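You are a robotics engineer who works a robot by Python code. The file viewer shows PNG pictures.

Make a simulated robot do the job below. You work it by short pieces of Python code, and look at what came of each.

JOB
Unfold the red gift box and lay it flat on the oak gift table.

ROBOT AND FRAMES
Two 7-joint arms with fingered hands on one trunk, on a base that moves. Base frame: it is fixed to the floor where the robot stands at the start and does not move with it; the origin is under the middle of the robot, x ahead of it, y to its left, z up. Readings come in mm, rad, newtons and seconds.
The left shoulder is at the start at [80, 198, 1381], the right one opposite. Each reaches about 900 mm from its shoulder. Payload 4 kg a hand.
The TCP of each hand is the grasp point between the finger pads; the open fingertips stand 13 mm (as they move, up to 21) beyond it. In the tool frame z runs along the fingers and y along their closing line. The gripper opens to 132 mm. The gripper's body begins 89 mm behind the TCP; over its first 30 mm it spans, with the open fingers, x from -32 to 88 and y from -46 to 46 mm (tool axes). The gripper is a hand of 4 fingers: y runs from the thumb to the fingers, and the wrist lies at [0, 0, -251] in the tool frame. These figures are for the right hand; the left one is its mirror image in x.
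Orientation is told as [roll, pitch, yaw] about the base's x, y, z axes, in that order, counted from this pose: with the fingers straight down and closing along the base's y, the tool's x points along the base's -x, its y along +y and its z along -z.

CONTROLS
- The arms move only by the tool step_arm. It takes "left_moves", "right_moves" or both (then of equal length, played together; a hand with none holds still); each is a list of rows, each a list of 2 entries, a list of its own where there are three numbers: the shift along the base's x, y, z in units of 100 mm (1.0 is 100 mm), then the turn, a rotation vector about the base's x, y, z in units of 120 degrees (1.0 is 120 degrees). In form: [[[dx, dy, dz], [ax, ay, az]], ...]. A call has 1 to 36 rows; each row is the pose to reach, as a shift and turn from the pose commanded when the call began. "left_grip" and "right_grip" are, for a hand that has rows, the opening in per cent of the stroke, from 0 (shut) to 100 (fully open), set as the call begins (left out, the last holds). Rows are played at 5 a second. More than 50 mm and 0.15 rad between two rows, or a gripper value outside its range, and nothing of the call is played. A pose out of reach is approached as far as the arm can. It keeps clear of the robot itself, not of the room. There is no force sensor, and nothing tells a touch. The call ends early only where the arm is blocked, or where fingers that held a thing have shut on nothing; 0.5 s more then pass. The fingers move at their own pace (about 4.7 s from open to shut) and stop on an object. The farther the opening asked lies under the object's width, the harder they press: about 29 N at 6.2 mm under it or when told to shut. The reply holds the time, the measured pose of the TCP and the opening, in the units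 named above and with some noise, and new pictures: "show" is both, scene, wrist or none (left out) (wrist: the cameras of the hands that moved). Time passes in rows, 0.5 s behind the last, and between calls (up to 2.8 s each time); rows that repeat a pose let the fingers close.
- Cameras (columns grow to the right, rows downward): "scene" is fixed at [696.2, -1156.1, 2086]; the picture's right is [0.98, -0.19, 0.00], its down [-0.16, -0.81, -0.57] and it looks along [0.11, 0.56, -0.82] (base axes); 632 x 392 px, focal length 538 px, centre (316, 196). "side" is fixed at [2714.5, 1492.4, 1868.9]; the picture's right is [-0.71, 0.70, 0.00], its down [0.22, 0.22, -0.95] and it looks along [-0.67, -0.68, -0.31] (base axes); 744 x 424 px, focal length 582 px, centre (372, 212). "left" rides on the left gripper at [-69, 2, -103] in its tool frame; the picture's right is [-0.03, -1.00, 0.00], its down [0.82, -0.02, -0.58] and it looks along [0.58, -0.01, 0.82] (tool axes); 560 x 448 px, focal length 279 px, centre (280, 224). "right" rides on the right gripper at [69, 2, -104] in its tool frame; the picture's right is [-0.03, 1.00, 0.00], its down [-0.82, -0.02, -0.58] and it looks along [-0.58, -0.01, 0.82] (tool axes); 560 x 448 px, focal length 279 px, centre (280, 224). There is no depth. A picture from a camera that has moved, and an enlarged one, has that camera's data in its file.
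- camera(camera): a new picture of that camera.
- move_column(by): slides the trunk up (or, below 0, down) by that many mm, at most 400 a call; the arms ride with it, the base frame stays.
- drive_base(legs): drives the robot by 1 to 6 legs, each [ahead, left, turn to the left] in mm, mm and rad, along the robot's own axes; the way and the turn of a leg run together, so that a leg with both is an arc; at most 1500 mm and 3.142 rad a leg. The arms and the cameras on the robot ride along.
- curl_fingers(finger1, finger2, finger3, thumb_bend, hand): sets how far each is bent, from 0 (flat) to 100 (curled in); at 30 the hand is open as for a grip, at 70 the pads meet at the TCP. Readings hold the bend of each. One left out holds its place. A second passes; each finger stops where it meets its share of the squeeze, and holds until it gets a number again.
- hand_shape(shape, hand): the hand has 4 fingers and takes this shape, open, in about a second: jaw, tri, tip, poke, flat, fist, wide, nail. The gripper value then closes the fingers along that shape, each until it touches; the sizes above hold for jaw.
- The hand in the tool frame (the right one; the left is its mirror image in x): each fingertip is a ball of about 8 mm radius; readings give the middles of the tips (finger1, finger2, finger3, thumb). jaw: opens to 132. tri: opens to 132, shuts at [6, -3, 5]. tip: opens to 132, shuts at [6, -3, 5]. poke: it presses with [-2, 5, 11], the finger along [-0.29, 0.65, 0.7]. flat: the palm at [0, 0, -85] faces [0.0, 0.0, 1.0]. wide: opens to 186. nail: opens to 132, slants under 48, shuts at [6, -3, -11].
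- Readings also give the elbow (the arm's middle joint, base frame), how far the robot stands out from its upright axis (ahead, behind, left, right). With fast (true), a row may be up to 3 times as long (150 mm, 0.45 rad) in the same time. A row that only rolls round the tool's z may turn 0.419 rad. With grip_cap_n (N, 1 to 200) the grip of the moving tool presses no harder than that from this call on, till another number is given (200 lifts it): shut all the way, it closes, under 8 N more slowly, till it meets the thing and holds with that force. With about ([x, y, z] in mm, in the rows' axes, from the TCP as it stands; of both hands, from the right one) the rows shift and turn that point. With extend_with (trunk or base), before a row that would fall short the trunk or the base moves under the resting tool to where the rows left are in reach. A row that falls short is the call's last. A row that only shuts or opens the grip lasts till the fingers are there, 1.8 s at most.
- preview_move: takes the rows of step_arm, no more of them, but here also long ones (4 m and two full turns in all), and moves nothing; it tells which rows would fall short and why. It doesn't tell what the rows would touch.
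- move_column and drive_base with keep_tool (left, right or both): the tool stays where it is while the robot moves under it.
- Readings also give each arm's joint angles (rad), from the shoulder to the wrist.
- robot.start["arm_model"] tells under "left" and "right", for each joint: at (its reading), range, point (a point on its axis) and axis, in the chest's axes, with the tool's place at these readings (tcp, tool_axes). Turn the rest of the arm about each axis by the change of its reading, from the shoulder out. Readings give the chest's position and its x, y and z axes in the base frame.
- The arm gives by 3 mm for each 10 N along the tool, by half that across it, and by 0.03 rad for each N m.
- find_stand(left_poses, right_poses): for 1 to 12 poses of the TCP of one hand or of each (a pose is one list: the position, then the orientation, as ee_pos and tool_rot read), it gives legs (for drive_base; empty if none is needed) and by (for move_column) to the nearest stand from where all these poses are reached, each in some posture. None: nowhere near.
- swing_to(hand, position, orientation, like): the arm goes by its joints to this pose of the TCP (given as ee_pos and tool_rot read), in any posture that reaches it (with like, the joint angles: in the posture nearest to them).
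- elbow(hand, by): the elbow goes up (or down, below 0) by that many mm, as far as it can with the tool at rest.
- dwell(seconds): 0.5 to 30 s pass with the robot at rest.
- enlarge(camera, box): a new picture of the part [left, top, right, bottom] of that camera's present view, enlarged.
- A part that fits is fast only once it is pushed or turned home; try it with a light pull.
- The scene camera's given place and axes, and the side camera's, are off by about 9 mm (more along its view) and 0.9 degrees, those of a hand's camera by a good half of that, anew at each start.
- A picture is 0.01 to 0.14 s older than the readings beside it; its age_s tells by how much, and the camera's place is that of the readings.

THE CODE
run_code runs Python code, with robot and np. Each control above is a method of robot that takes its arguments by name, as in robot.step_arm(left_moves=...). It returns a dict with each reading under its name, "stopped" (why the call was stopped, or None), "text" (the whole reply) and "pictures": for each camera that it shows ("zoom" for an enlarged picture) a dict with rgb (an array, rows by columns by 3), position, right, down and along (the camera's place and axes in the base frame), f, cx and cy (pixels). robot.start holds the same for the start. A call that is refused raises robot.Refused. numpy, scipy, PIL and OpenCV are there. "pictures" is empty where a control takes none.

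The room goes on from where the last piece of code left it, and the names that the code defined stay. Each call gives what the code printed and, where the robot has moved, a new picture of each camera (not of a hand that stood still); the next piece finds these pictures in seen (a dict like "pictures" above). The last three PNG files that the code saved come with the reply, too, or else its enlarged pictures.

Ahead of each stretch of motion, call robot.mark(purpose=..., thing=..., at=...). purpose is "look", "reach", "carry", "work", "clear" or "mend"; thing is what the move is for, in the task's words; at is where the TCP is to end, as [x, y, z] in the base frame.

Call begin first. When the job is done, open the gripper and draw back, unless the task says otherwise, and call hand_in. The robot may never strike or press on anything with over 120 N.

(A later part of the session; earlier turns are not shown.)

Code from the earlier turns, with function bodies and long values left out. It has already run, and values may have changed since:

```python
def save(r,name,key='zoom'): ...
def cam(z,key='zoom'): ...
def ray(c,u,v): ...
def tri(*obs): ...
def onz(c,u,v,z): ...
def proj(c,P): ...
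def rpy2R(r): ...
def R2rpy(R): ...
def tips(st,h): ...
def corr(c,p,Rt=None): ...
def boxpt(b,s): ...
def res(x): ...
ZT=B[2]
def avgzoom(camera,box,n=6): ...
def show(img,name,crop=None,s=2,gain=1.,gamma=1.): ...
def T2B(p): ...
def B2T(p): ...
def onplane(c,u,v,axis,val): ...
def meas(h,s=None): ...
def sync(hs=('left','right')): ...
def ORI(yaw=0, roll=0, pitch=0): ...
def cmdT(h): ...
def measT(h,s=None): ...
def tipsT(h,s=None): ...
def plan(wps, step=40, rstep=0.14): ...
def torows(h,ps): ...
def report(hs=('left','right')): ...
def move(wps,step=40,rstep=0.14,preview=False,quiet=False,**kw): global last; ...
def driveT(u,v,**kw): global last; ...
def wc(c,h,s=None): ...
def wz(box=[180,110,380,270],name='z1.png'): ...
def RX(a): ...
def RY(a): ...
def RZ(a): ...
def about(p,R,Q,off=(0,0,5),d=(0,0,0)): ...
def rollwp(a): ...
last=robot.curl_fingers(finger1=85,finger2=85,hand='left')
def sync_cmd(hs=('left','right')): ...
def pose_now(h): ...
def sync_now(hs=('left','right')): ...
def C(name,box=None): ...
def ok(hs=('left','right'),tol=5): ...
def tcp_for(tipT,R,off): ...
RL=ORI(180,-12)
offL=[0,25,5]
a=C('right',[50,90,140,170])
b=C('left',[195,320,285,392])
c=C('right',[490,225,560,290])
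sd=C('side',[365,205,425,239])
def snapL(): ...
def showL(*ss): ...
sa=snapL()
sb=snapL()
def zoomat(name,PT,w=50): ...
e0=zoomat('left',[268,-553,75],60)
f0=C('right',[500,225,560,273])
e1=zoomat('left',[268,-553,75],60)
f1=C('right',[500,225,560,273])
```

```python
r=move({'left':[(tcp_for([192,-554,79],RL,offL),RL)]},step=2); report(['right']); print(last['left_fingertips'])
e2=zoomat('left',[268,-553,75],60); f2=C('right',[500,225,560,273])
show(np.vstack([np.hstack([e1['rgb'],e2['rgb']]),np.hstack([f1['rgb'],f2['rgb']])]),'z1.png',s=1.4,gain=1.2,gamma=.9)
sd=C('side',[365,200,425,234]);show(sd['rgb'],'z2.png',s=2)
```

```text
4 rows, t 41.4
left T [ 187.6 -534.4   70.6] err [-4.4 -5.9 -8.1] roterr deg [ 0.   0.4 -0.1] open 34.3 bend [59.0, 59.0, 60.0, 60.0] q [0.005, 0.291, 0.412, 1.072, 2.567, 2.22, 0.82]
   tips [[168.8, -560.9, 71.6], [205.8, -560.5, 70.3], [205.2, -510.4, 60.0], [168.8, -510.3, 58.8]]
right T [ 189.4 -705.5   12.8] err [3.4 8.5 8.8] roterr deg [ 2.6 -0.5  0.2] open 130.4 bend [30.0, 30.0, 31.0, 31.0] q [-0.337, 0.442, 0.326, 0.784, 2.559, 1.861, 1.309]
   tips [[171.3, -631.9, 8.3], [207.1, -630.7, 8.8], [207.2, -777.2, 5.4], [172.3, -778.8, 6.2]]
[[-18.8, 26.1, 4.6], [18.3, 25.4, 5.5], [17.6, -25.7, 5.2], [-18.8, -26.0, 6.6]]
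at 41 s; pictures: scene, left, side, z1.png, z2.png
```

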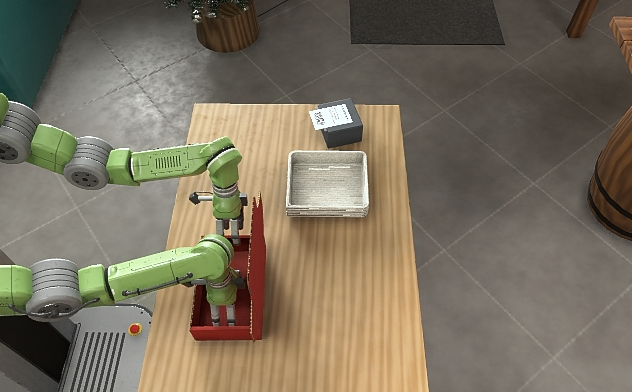

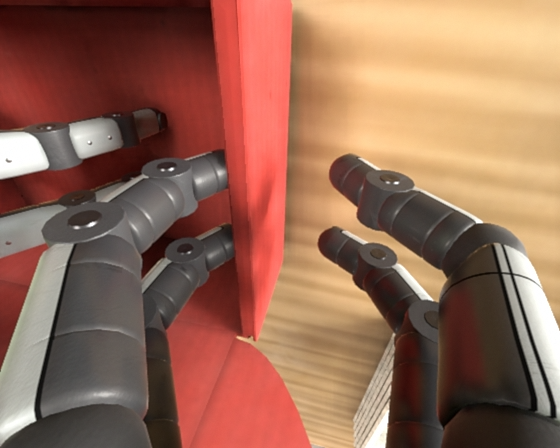

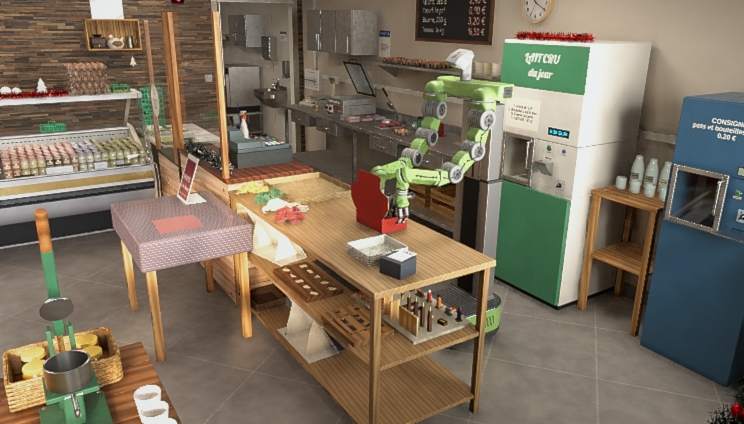

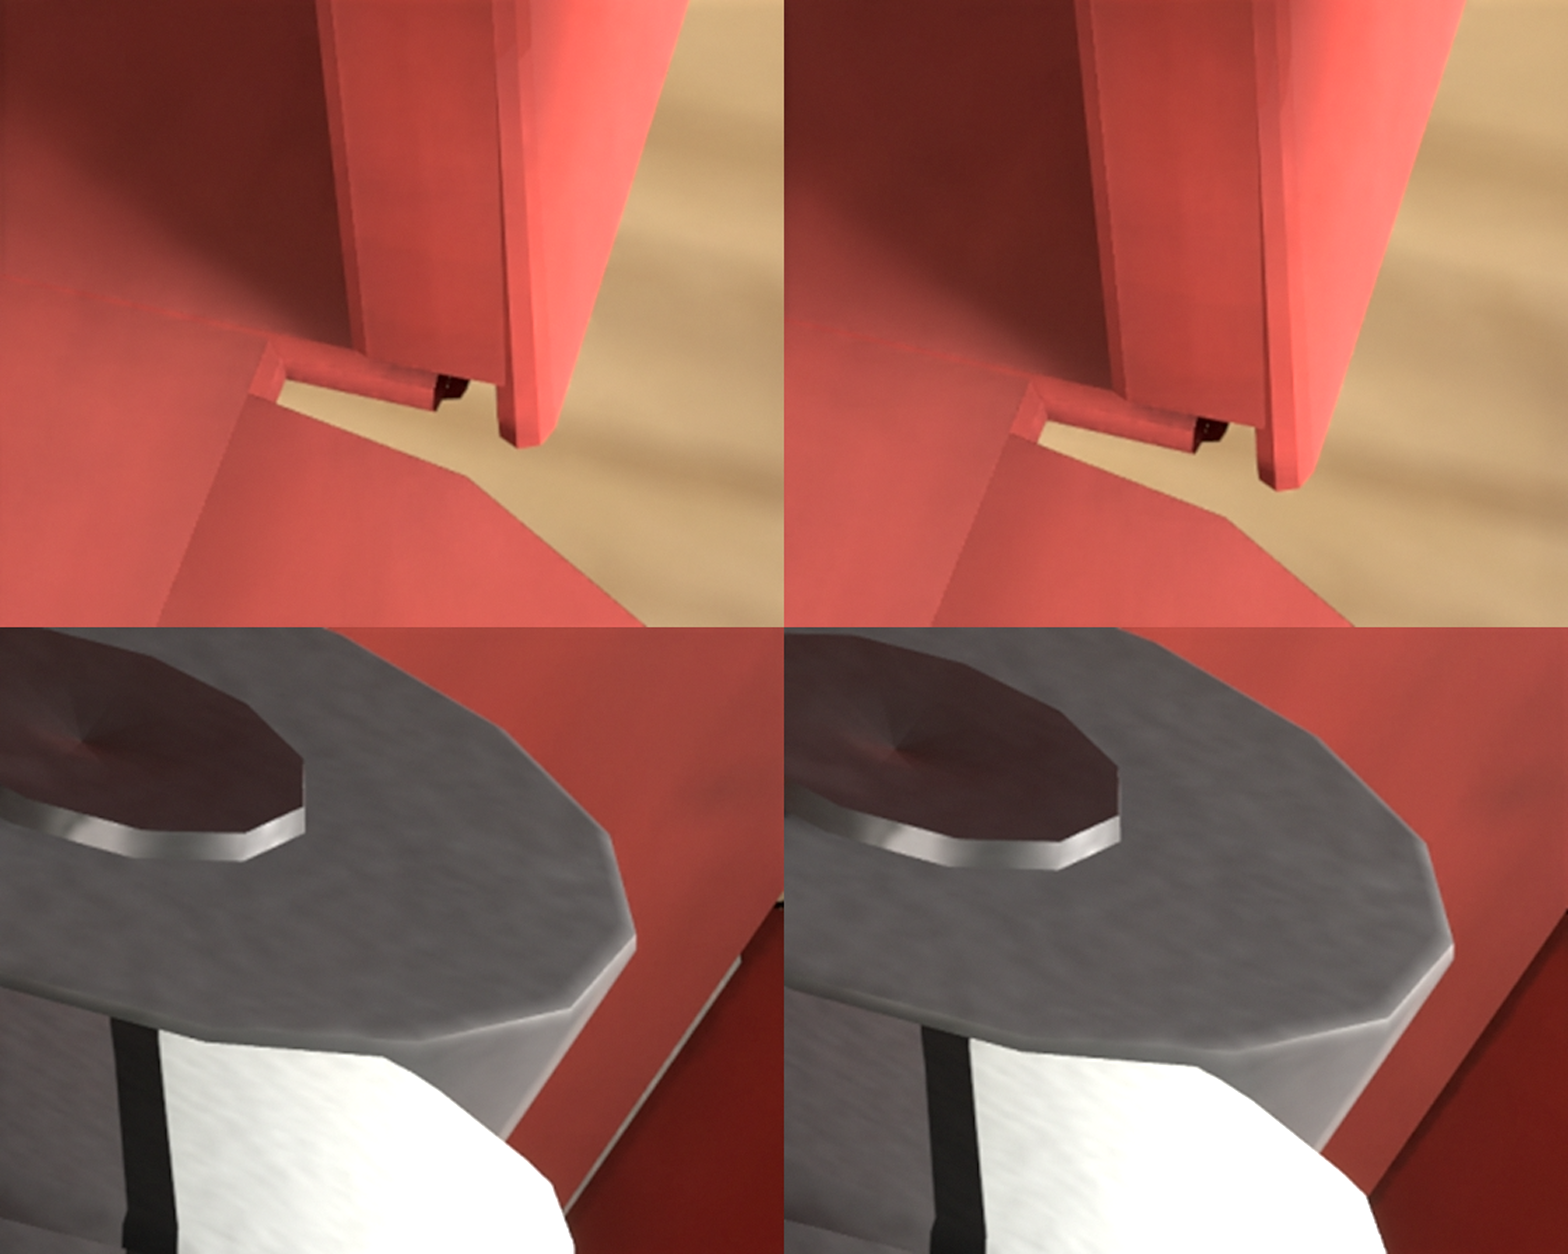

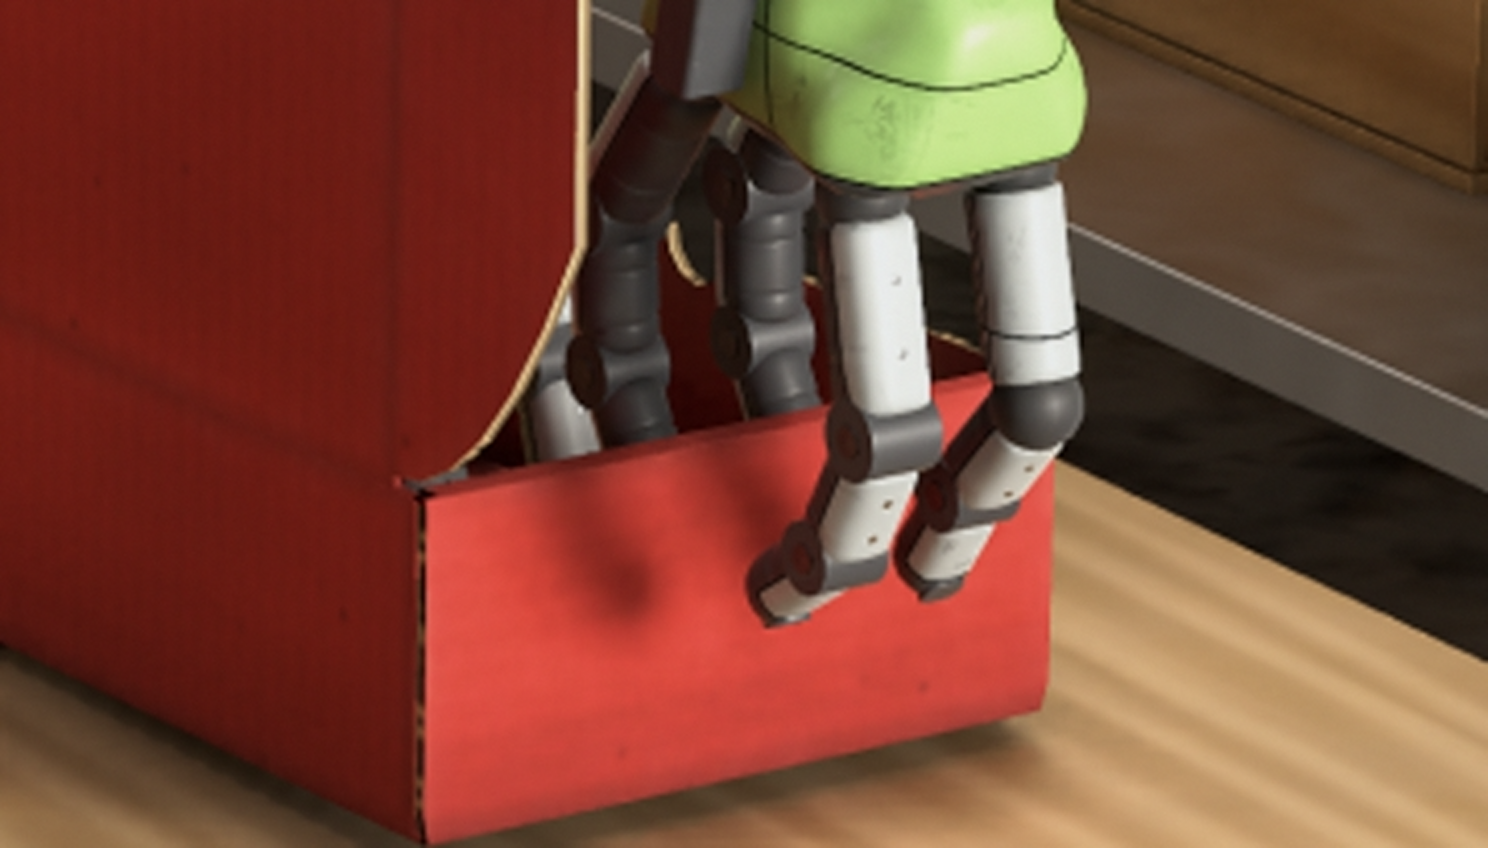

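```python
r=move({'left':[(tcp_for([192,-554,83.5],RL,offL),RL)]},step=1.6); report(['right']); print(last['left_fingertips'])
e3=zoomat('left',[268,-553,75],60); f3=C('right',[500,225,560,273])
show(np.vstack([np.hstack([e2['rgb'],e3['rgb']]),np.hstack([f2['rgb'],f3['rgb']])]),'z1.png',s=1.2,gain=1.2,gamma=.9)
sd=C('side',[365,200,425,234]);show(sd['rgb'],'z2.png',s=1.5)
show(C('scene',[205,226,255,262])['rgb'],'z3.png',s=1.5,gain=1.3,gamma=.75)
```

```text
3 rows, t 43.2
left T [ 190.3 -531.    82.5] err [-1.7 -2.5 -0.7] roterr deg [-0.  -0.2  0. ] open 34.1 bend [60.0, 60.0, 60.0, 60.0] q [0.016, 0.295, 0.433, 1.075, 2.546, 2.253, 0.796]
   tips [[172.6, -556.7, 82.6], [208.7, -556.1, 83.4], [208.0, -506.9, 72.1], [171.6, -506.9, 70.5]]
right T [ 188.8 -716.6   10.5] err [ 2.8 -2.6  6.5] roterr deg [ 1.7 -0.3 -0.1] open 131.9 bend [28.0, 28.0, 23.0, 26.0] q [-0.326, 0.447, 0.318, 0.771, 2.545, 1.857, 1.304]
   tips [[171.2, -640.4, 4.7], [207.0, -640.5, 5.3], [206.3, -797.4, 8.2], [169.0, -792.3, 7.0]]
[[-17.8, 25.2, 5.2], [18.3, 24.8, 4.4], [17.6, -25.7, 5.2], [-18.8, -26.0, 6.6]]
at 43 s; pictures: scene, right, left, side, z1.png, z2.png, z3.png
```

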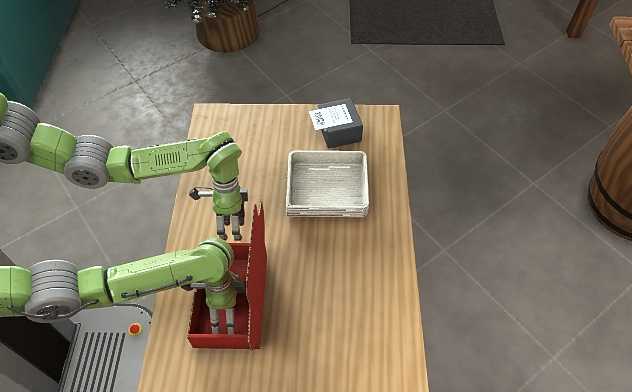

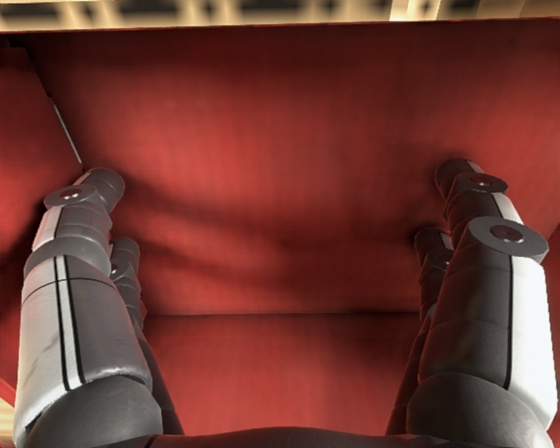

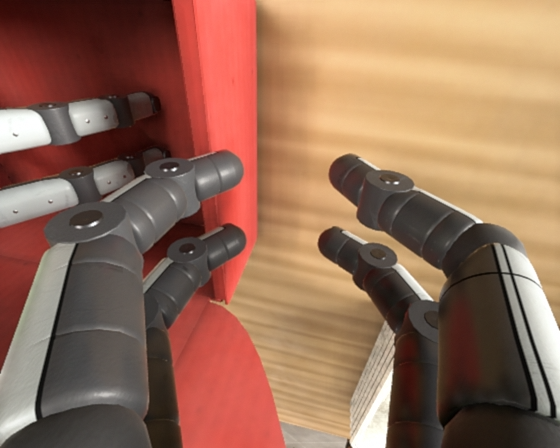

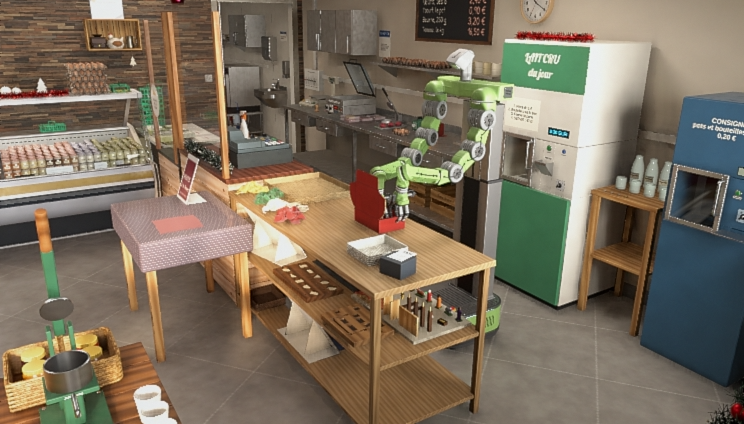

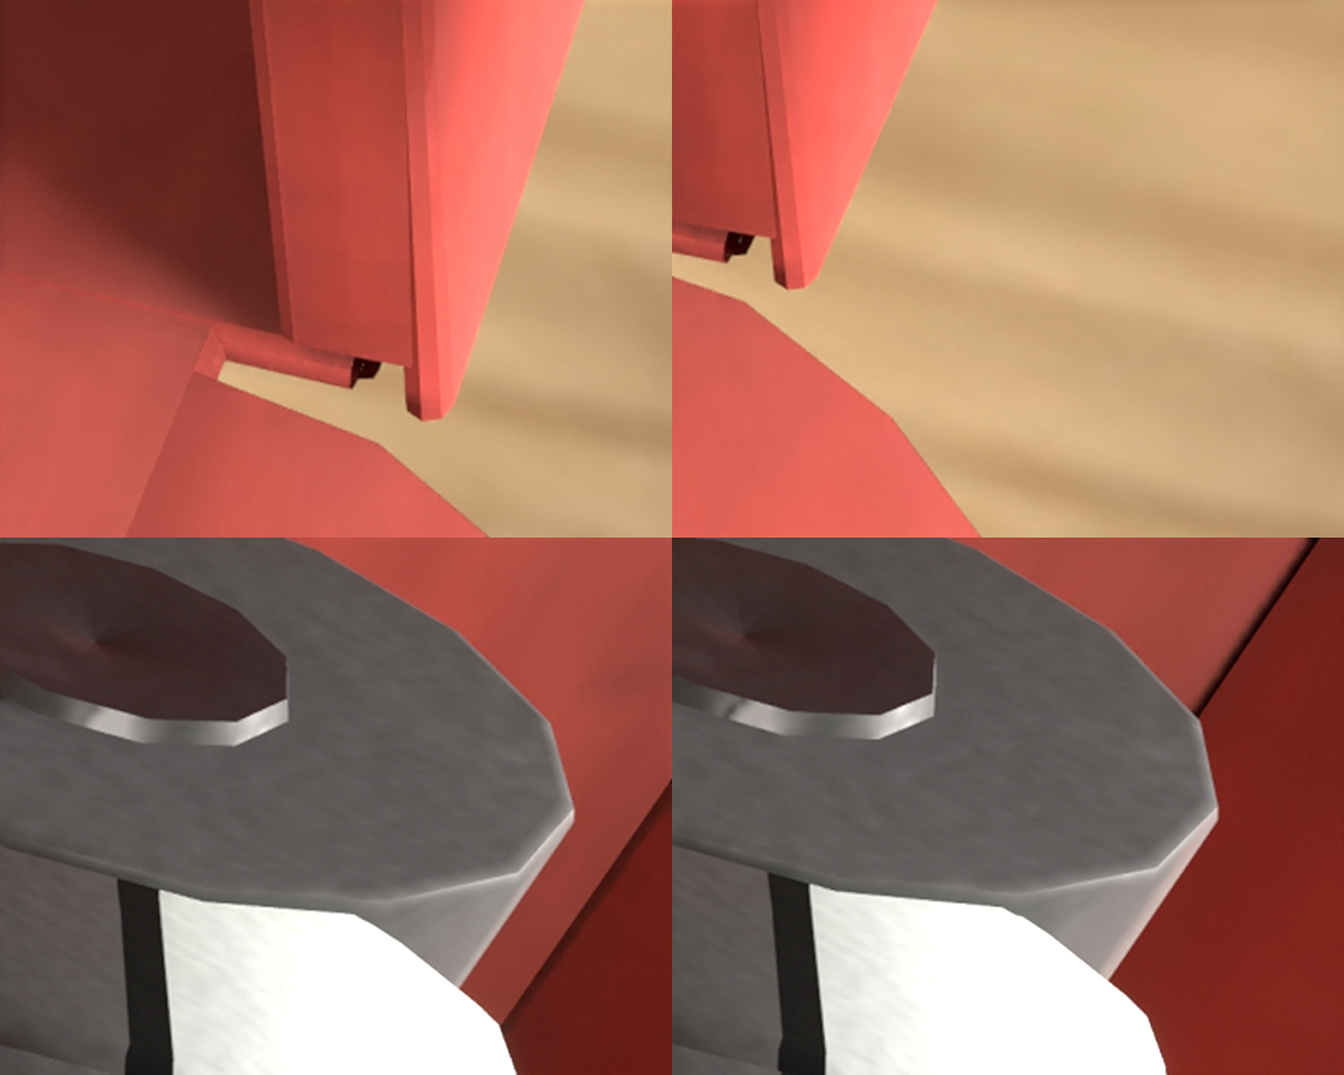

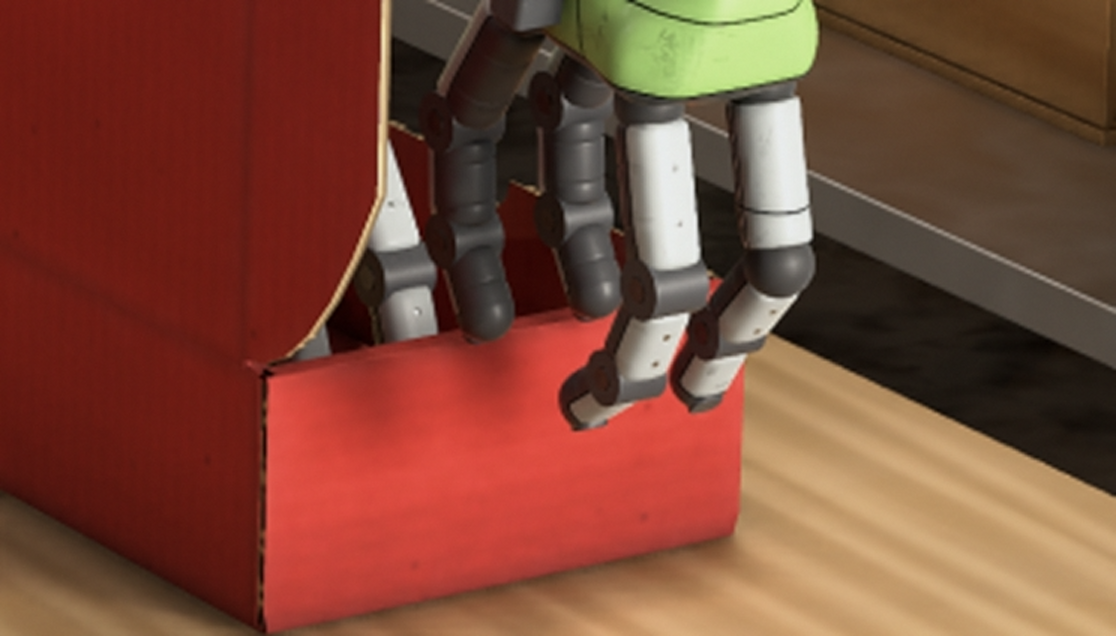

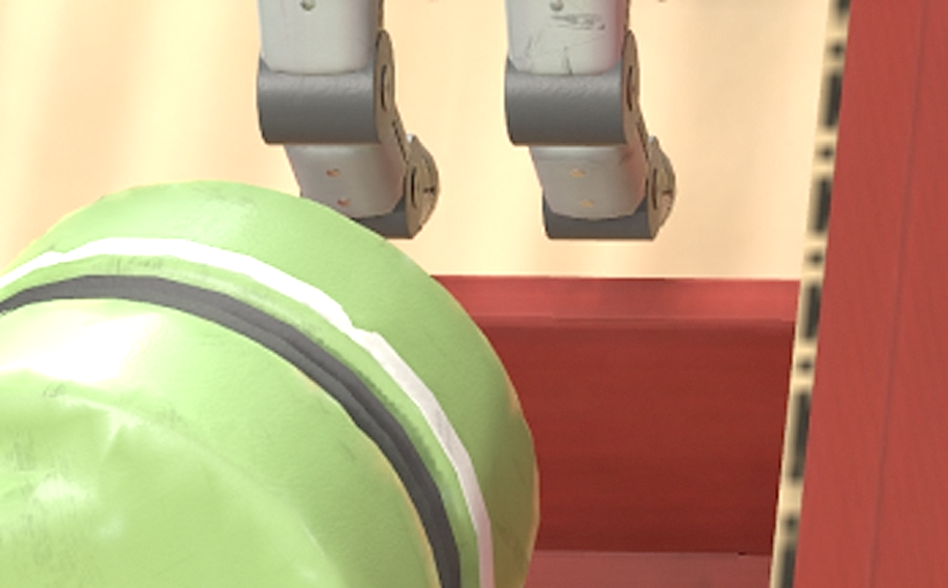

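```python
e4=zoomat('left',[268,-571,73],50); f4=C('right',[490,160,560,240])
show(np.hstack([e4['rgb'],f4['rgb']]),'z1.png',s=1.5,gain=1.2,gamma=.9)
a=avgzoom('right',[0,30,110,130],3);b=avgzoom('right',[35,88,85,128],3)
show(np.hstack([a['rgb'],b['rgb']]),'z2.png',s=1.5,gain=1.6,gamma=.65)
k=C('scene',[180,300,270,356]);show(k['rgb'],'z3.png',s=2,gain=1.2,gamma=.8)
```

```text
at 43 s; pictures: z1.png, z2.png, z3.png
```

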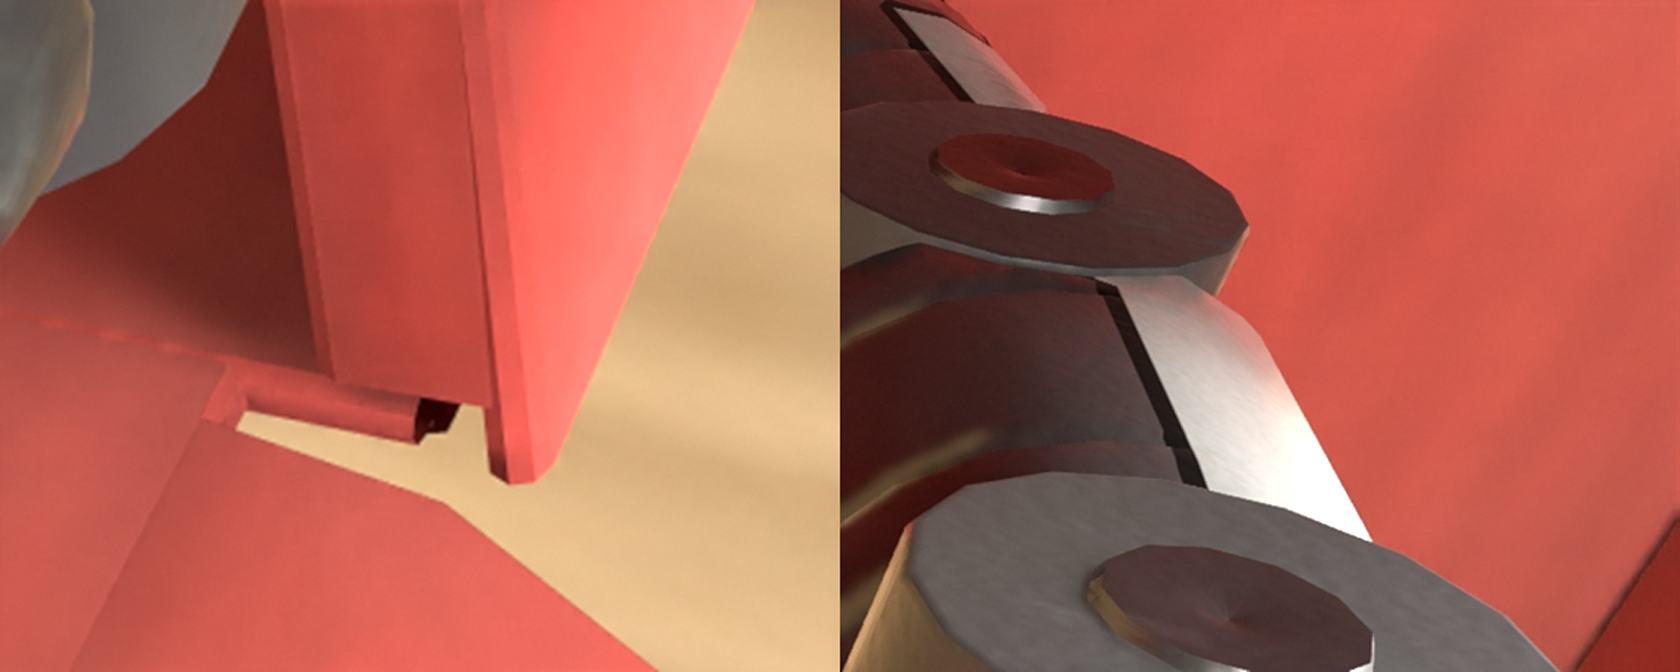

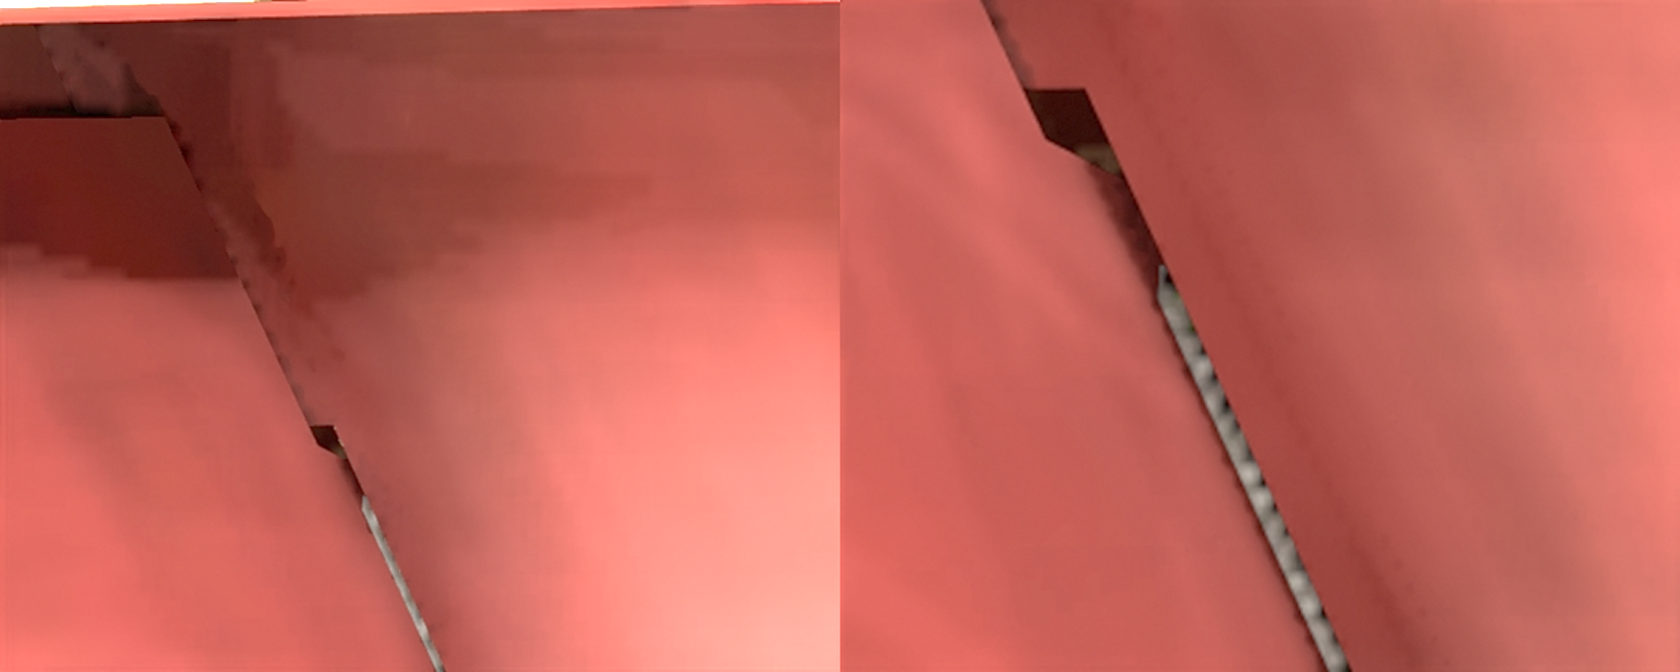

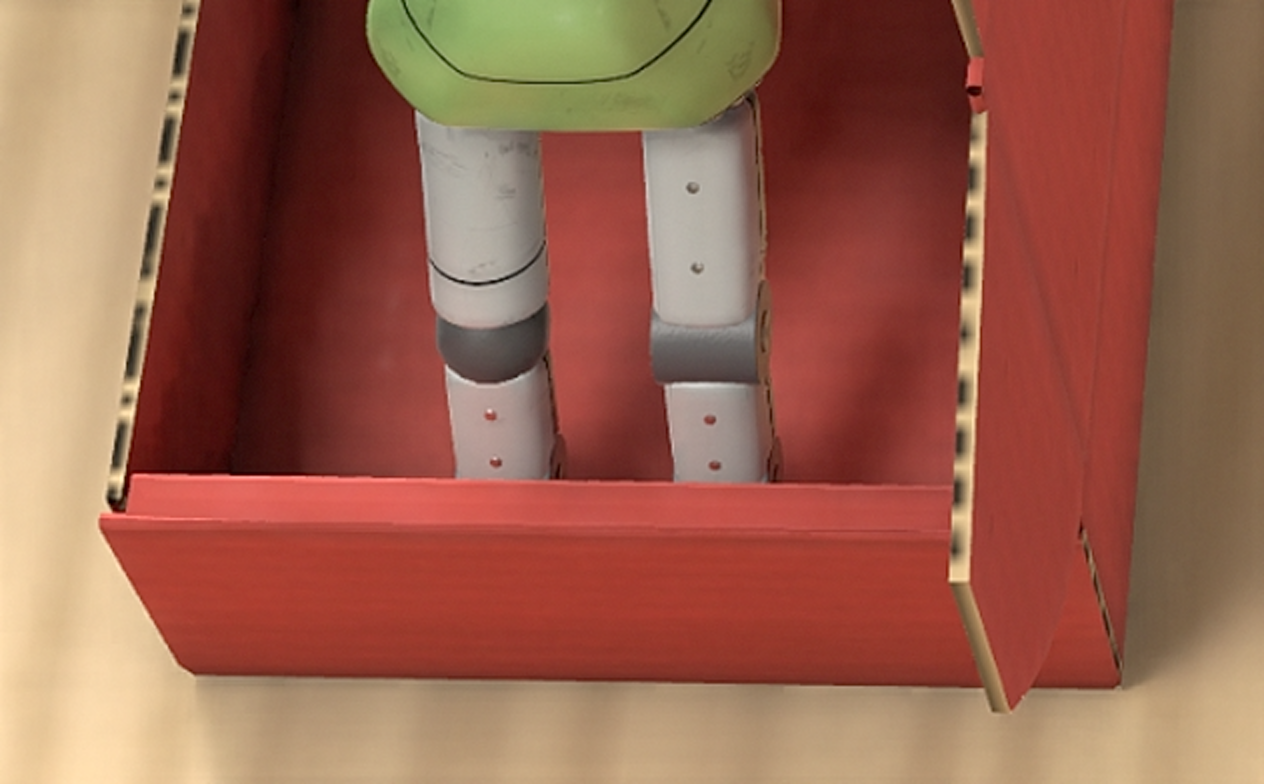

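```python
L_=C('left');k=C('scene',[205,226,255,262])
for uv in [(270/1.5,0),(333/1.5,378/1.5),(515/1.5,484/1.5)]: print(B2T(onz(e4,*uv,ZT+73)))
for uv in [(700/1.5,279/1.5),(700/1.5,322/1.5)]: print(B2T(onz(k,*uv,ZT+73)))
RL0=ORI(180,-4)
pc=np.array([192,-577,54.])
r=move({'left':[([191,-574,86],RL0),(pc+[0,0,5],RL0),about(pc+[0,0,5],RL0,RX(-22))]},preview=True)
```

```text
[ 250.4 -575.4   73. ]
[ 271.7 -575.4   73. ]
[ 276.1 -568.2   73. ]
[ 220.9 -564.7   73. ]
[ 221.6 -572.4   73. ]
6 rows every row is in reach
left fingertips at the last pose, as now bent (base frame): [[593.0, -470.0, 887.0], [629.0, -477.0, 887.0], [638.0, -433.0, 865.0], [603.0, -425.0, 864.0]]
at 43 s; pictures: scene, side, 177_zoom.png
```

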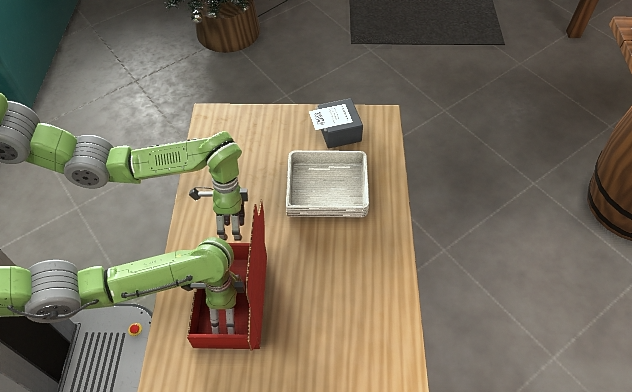

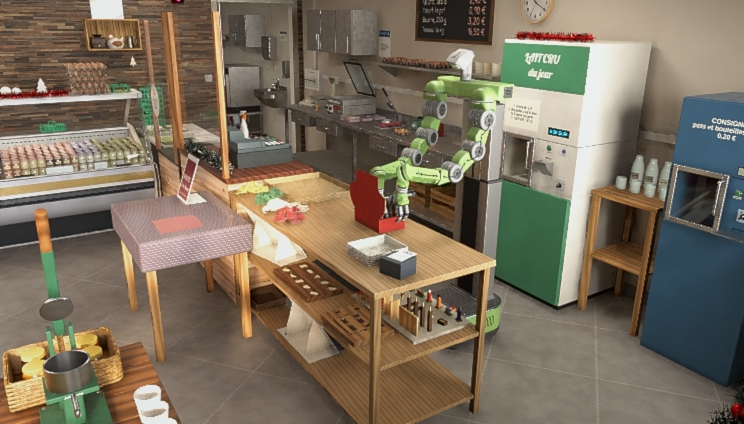

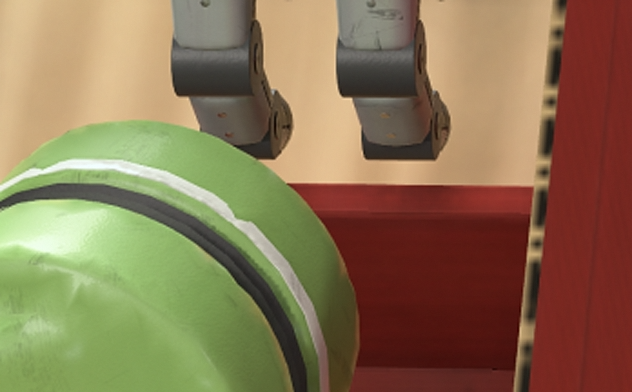

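```python
robot.mark(purpose='reach',thing='red gift box',at=T2B([192,-575,60]).tolist())
r=move({'left':[([191,-545,92],ORI(180,-9)),([191,-572,88],RL0),([192,-575,60],RL0)]},step=30); ok(['left'])
pl,Rl=cmdT('left')
r=move({'left':[(pl,Rl)]},left_grip=0,grip_cap_n=200); print(last['left_fingertips'])
def snap2(): 
    v=measT('left')[0][1]
    return zoomat('left',[268,-571,75],70),C('right',[500,215,560,263])
def show2(*ss,name='z1.png'): show(np.vstack([np.hstack([s[0]['rgb'] for s in ss]),np.hstack([s[1]['rgb'] for s in ss])]),name,s=1,gain=1.2,gamma=.9)
sa=snap2()
robot.mark(purpose='work',thing='red gift box',at=T2B([192,-573,70]).tolist())
r=move({'left':[about(pl,Rl,RX(-20),off=(0,-4,5),d=(0,0,8))]},rstep=0.07); report(['right']); print(last['left_fingertips'])
sb=snap2(); show2(sa,sb)
```

```text
3 rows, t 44.9
left T [ 193.9 -573.2   60.5] err [1.9 1.8 0.5] roterr deg [-0.1 -0.2  0. ] open 34.0 bend [60.0, 60.0, 60.0, 60.0] q [-0.14, 0.351, 0.361, 1.028, 2.471, 2.143, 0.981]
   tips [[176.2, -598.7, 57.0], [212.3, -598.2, 57.9], [211.6, -547.9, 53.5], [175.2, -547.7, 52.0]]
1 rows, t 47.5
left T [ 194.  -571.6   59.2] err [ 2.   3.4 -0.8] roterr deg [-0.1 -0.3  0. ] open 8.4 bend [71.0, 71.0, 68.0, 66.0] q [-0.14, 0.347, 0.361, 1.031, 2.471, 2.14, 0.984]
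   tips [[175.8, -579.0, 56.2], [212.0, -578.6, 56.0], [211.9, -558.8, 53.3], [175.5, -560.1, 53.9]]
[[-18.2, 7.2, 3.4], [18.0, 6.8, 3.7], [17.9, -13.2, 5.0], [-18.5, -11.9, 4.3]]
5 rows, t 49.0
left T [ 191.  -569.5   62.8] err [-1.   3.5 -6.2] roterr deg [ 1.1 -0.5  0.4] open 8.3 bend [69.0, 69.0, 69.0, 66.0] q [0.024, 0.323, 0.33, 1.07, 2.819, 2.11, 0.888]
   tips [[173.1, -580.1, 61.0], [208.9, -580.2, 60.5], [208.7, -560.3, 55.0], [173.0, -561.7, 56.4]]
right T [ 189.4 -714.3   12.2] err [ 3.4 -0.3  8.2] roterr deg [ 2.3 -0.   0.6] open 130.9 bend [30.0, 30.0, 30.0, 30.0] q [-0.321, 0.44, 0.328, 0.778, 2.552, 1.869, 1.283]
   tips [[170.4, -640.3, 7.8], [207.5, -639.9, 9.1], [208.7, -787.9, 7.1], [171.0, -788.4, 6.6]]
[[-18.0, 9.0, 5.6], [17.8, 9.1, 6.4], [17.7, -11.4, 3.8], [-18.0, -9.7, 2.7]]
at 49 s; pictures: scene, left, side, z1.png
```

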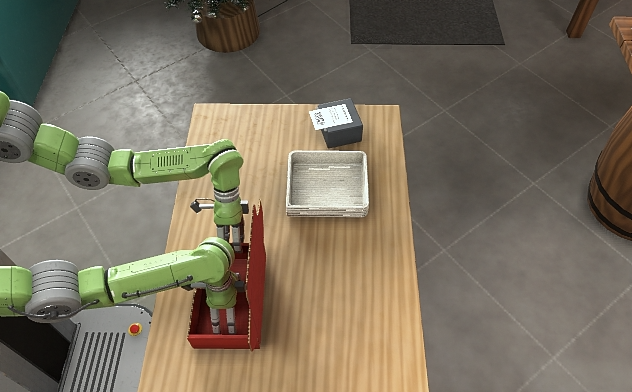

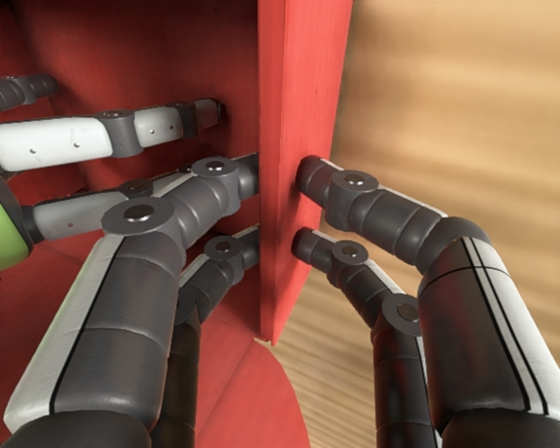

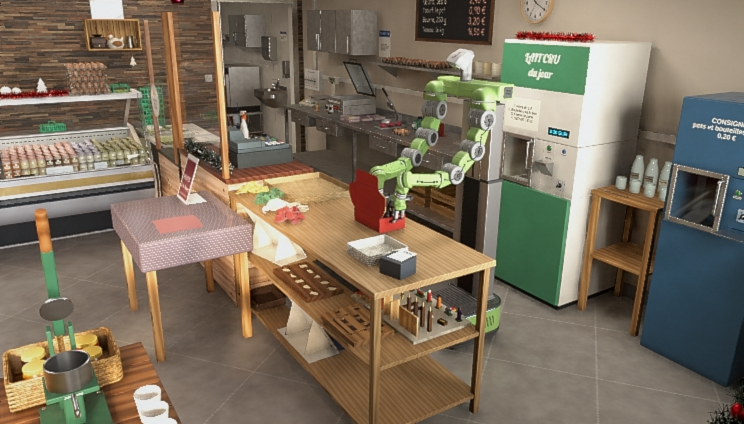

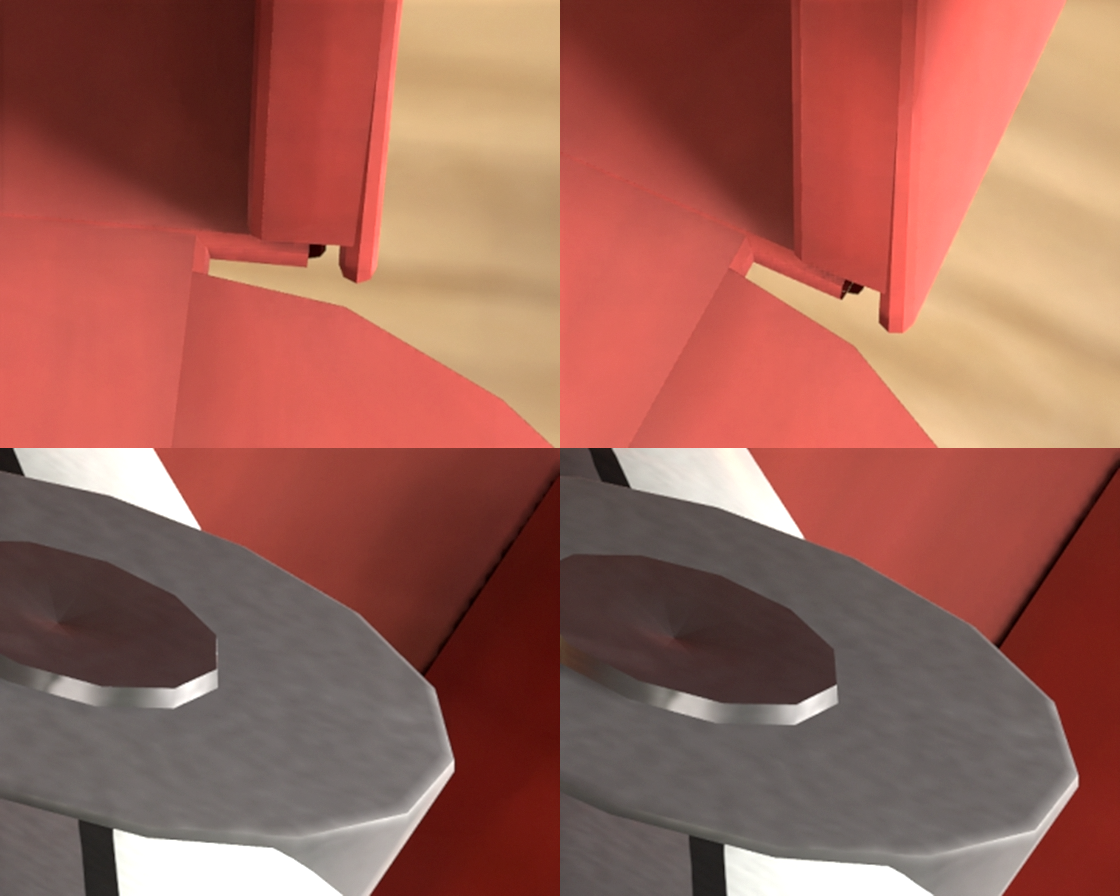

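```python
pl2,Rl2=cmdT('left')
r=move({'left':[(pl2+[1,2,9],Rl2)],'right':[([185,-714,-1],ORI(0,-5.5))]},step=2.3); print(last['left_fingertips'])
sc=snap2(); show2(sa,sb,sc)
sd=C('side',[365,200,425,234]);show(sd['rgb'],'z2.png',s=1.5)
```

```text
5 rows, t 50.4
left T [ 191.5 -566.4   66. ] err [ -1.5   4.6 -12. ] roterr deg [ 1.7 -0.5  0.5] open 8.6 bend [69.0, 70.0, 68.0, 66.0] q [0.028, 0.321, 0.337, 1.072, 2.805, 2.126, 0.881]
   tips [[173.6, -577.0, 64.0], [209.3, -576.2, 63.7], [209.2, -557.0, 57.7], [173.2, -557.7, 58.0]]
right T [ 190.6 -710.7   14.2] err [ 5.6  3.3 15.2] roterr deg [ 5.3 -0.3  1.4] open 131.7 bend [28.0, 29.0, 30.0, 30.0] q [-0.332, 0.45, 0.325, 0.768, 2.538, 1.868, 1.281]
   tips [[170.0, -635.1, 9.4], [206.1, -634.0, 8.6], [210.9, -784.0, 10.0], [173.8, -784.9, 8.9]]
[[-18.0, 9.0, 5.6], [17.7, 8.3, 6.0], [17.7, -11.8, 4.2], [-18.3, -11.2, 3.8]]
at 50 s; pictures: scene, side, z1.png, z2.png
```

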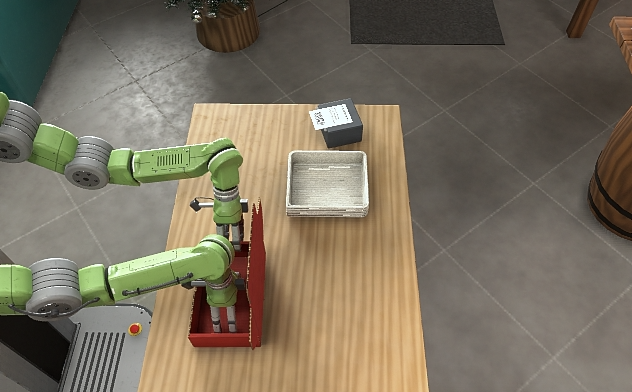

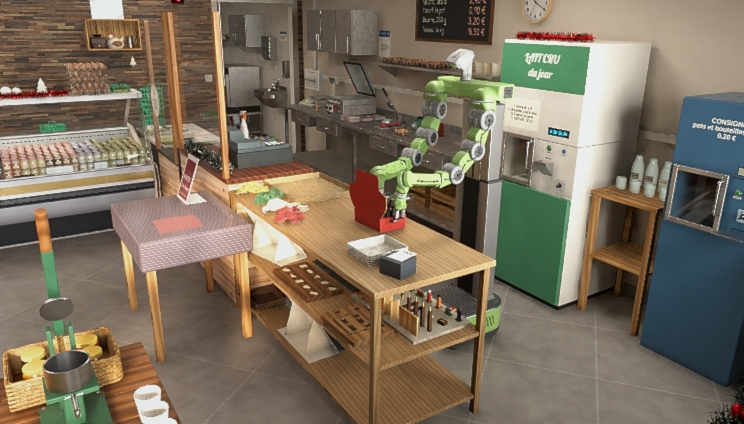

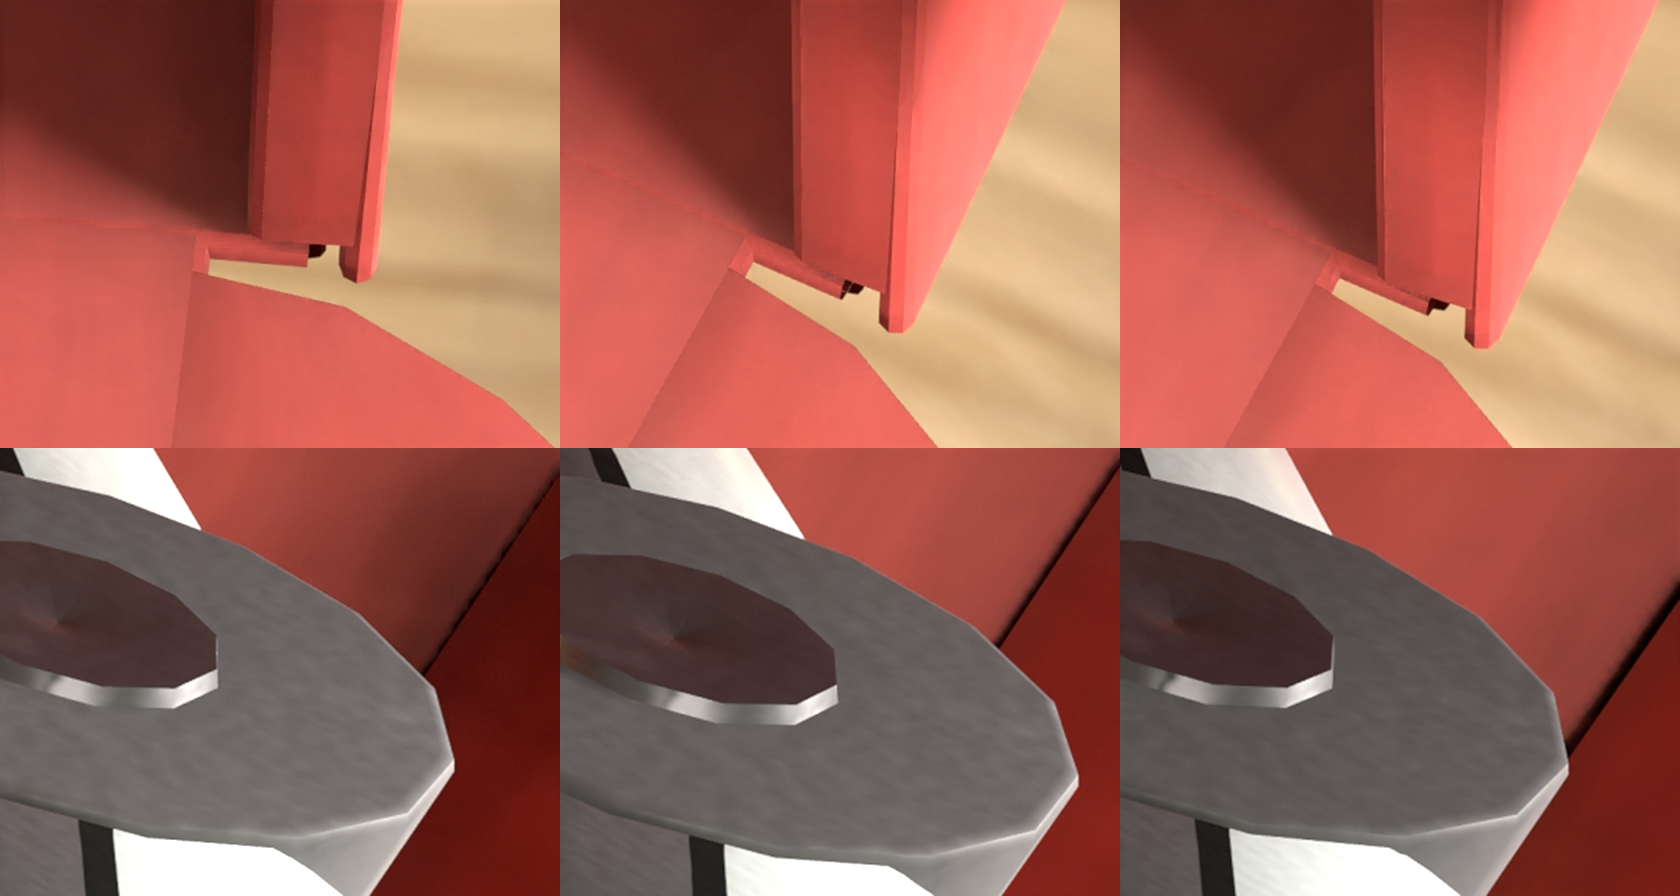

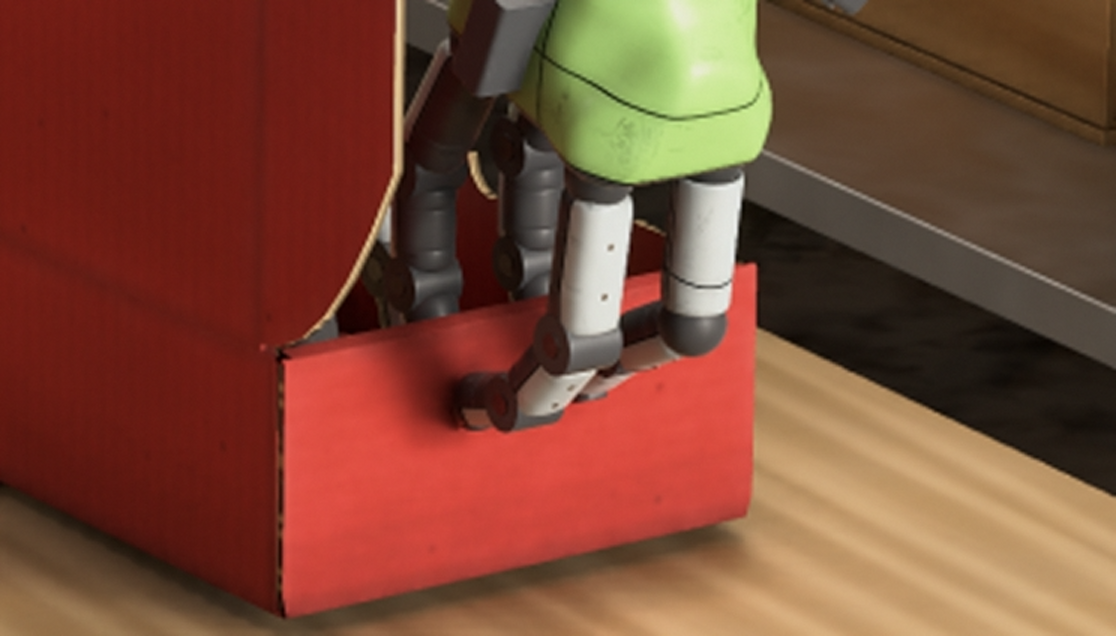

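```python
pl2,Rl2=cmdT('left')
r=move({'left':[(pl2+[0,5,6],Rl2)],'right':[([185,-715,-3],ORI(0,-7))]},step=2.); print(last['left_fingertips'])
sd_=snap2(); show2(sb,sc,sd_)
sd=C('side',[365,200,425,234]);show(sd['rgb'],'z2.png',s=1.5)
show(C('scene',[205,226,255,262])['rgb'],'z3.png',s=1.5,gain=1.3,gamma=.75)
```

```text
4 rows, t 51.7
left T [ 191.5 -562.7   68. ] err [ -1.5   3.2 -16. ] roterr deg [ 1.5 -0.3  0.8] open 8.5 bend [69.0, 70.0, 68.0, 66.0] q [0.037, 0.321, 0.344, 1.072, 2.796, 2.143, 0.869]
   tips [[173.6, -573.4, 66.1], [209.3, -572.5, 65.7], [209.1, -553.2, 59.7], [173.1, -554.1, 60.1]]
right T [ 192.2 -710.6   16. ] err [ 7.2  4.4 19. ] roterr deg [ 6.3 -0.3  1.7] open 131.7 bend [26.0, 26.0, 30.0, 29.0] q [-0.335, 0.461, 0.321, 0.761, 2.534, 1.864, 1.283]
   tips [[172.3, -632.2, 11.4], [208.5, -631.1, 11.5], [212.8, -783.9, 12.4], [175.7, -785.0, 11.4]]
[[-18.0, 9.0, 5.6], [17.7, 8.3, 6.0], [17.7, -11.8, 4.2], [-18.3, -11.2, 3.8]]
at 52 s; pictures: scene, left, side, z1.png, z2.png, z3.png
```

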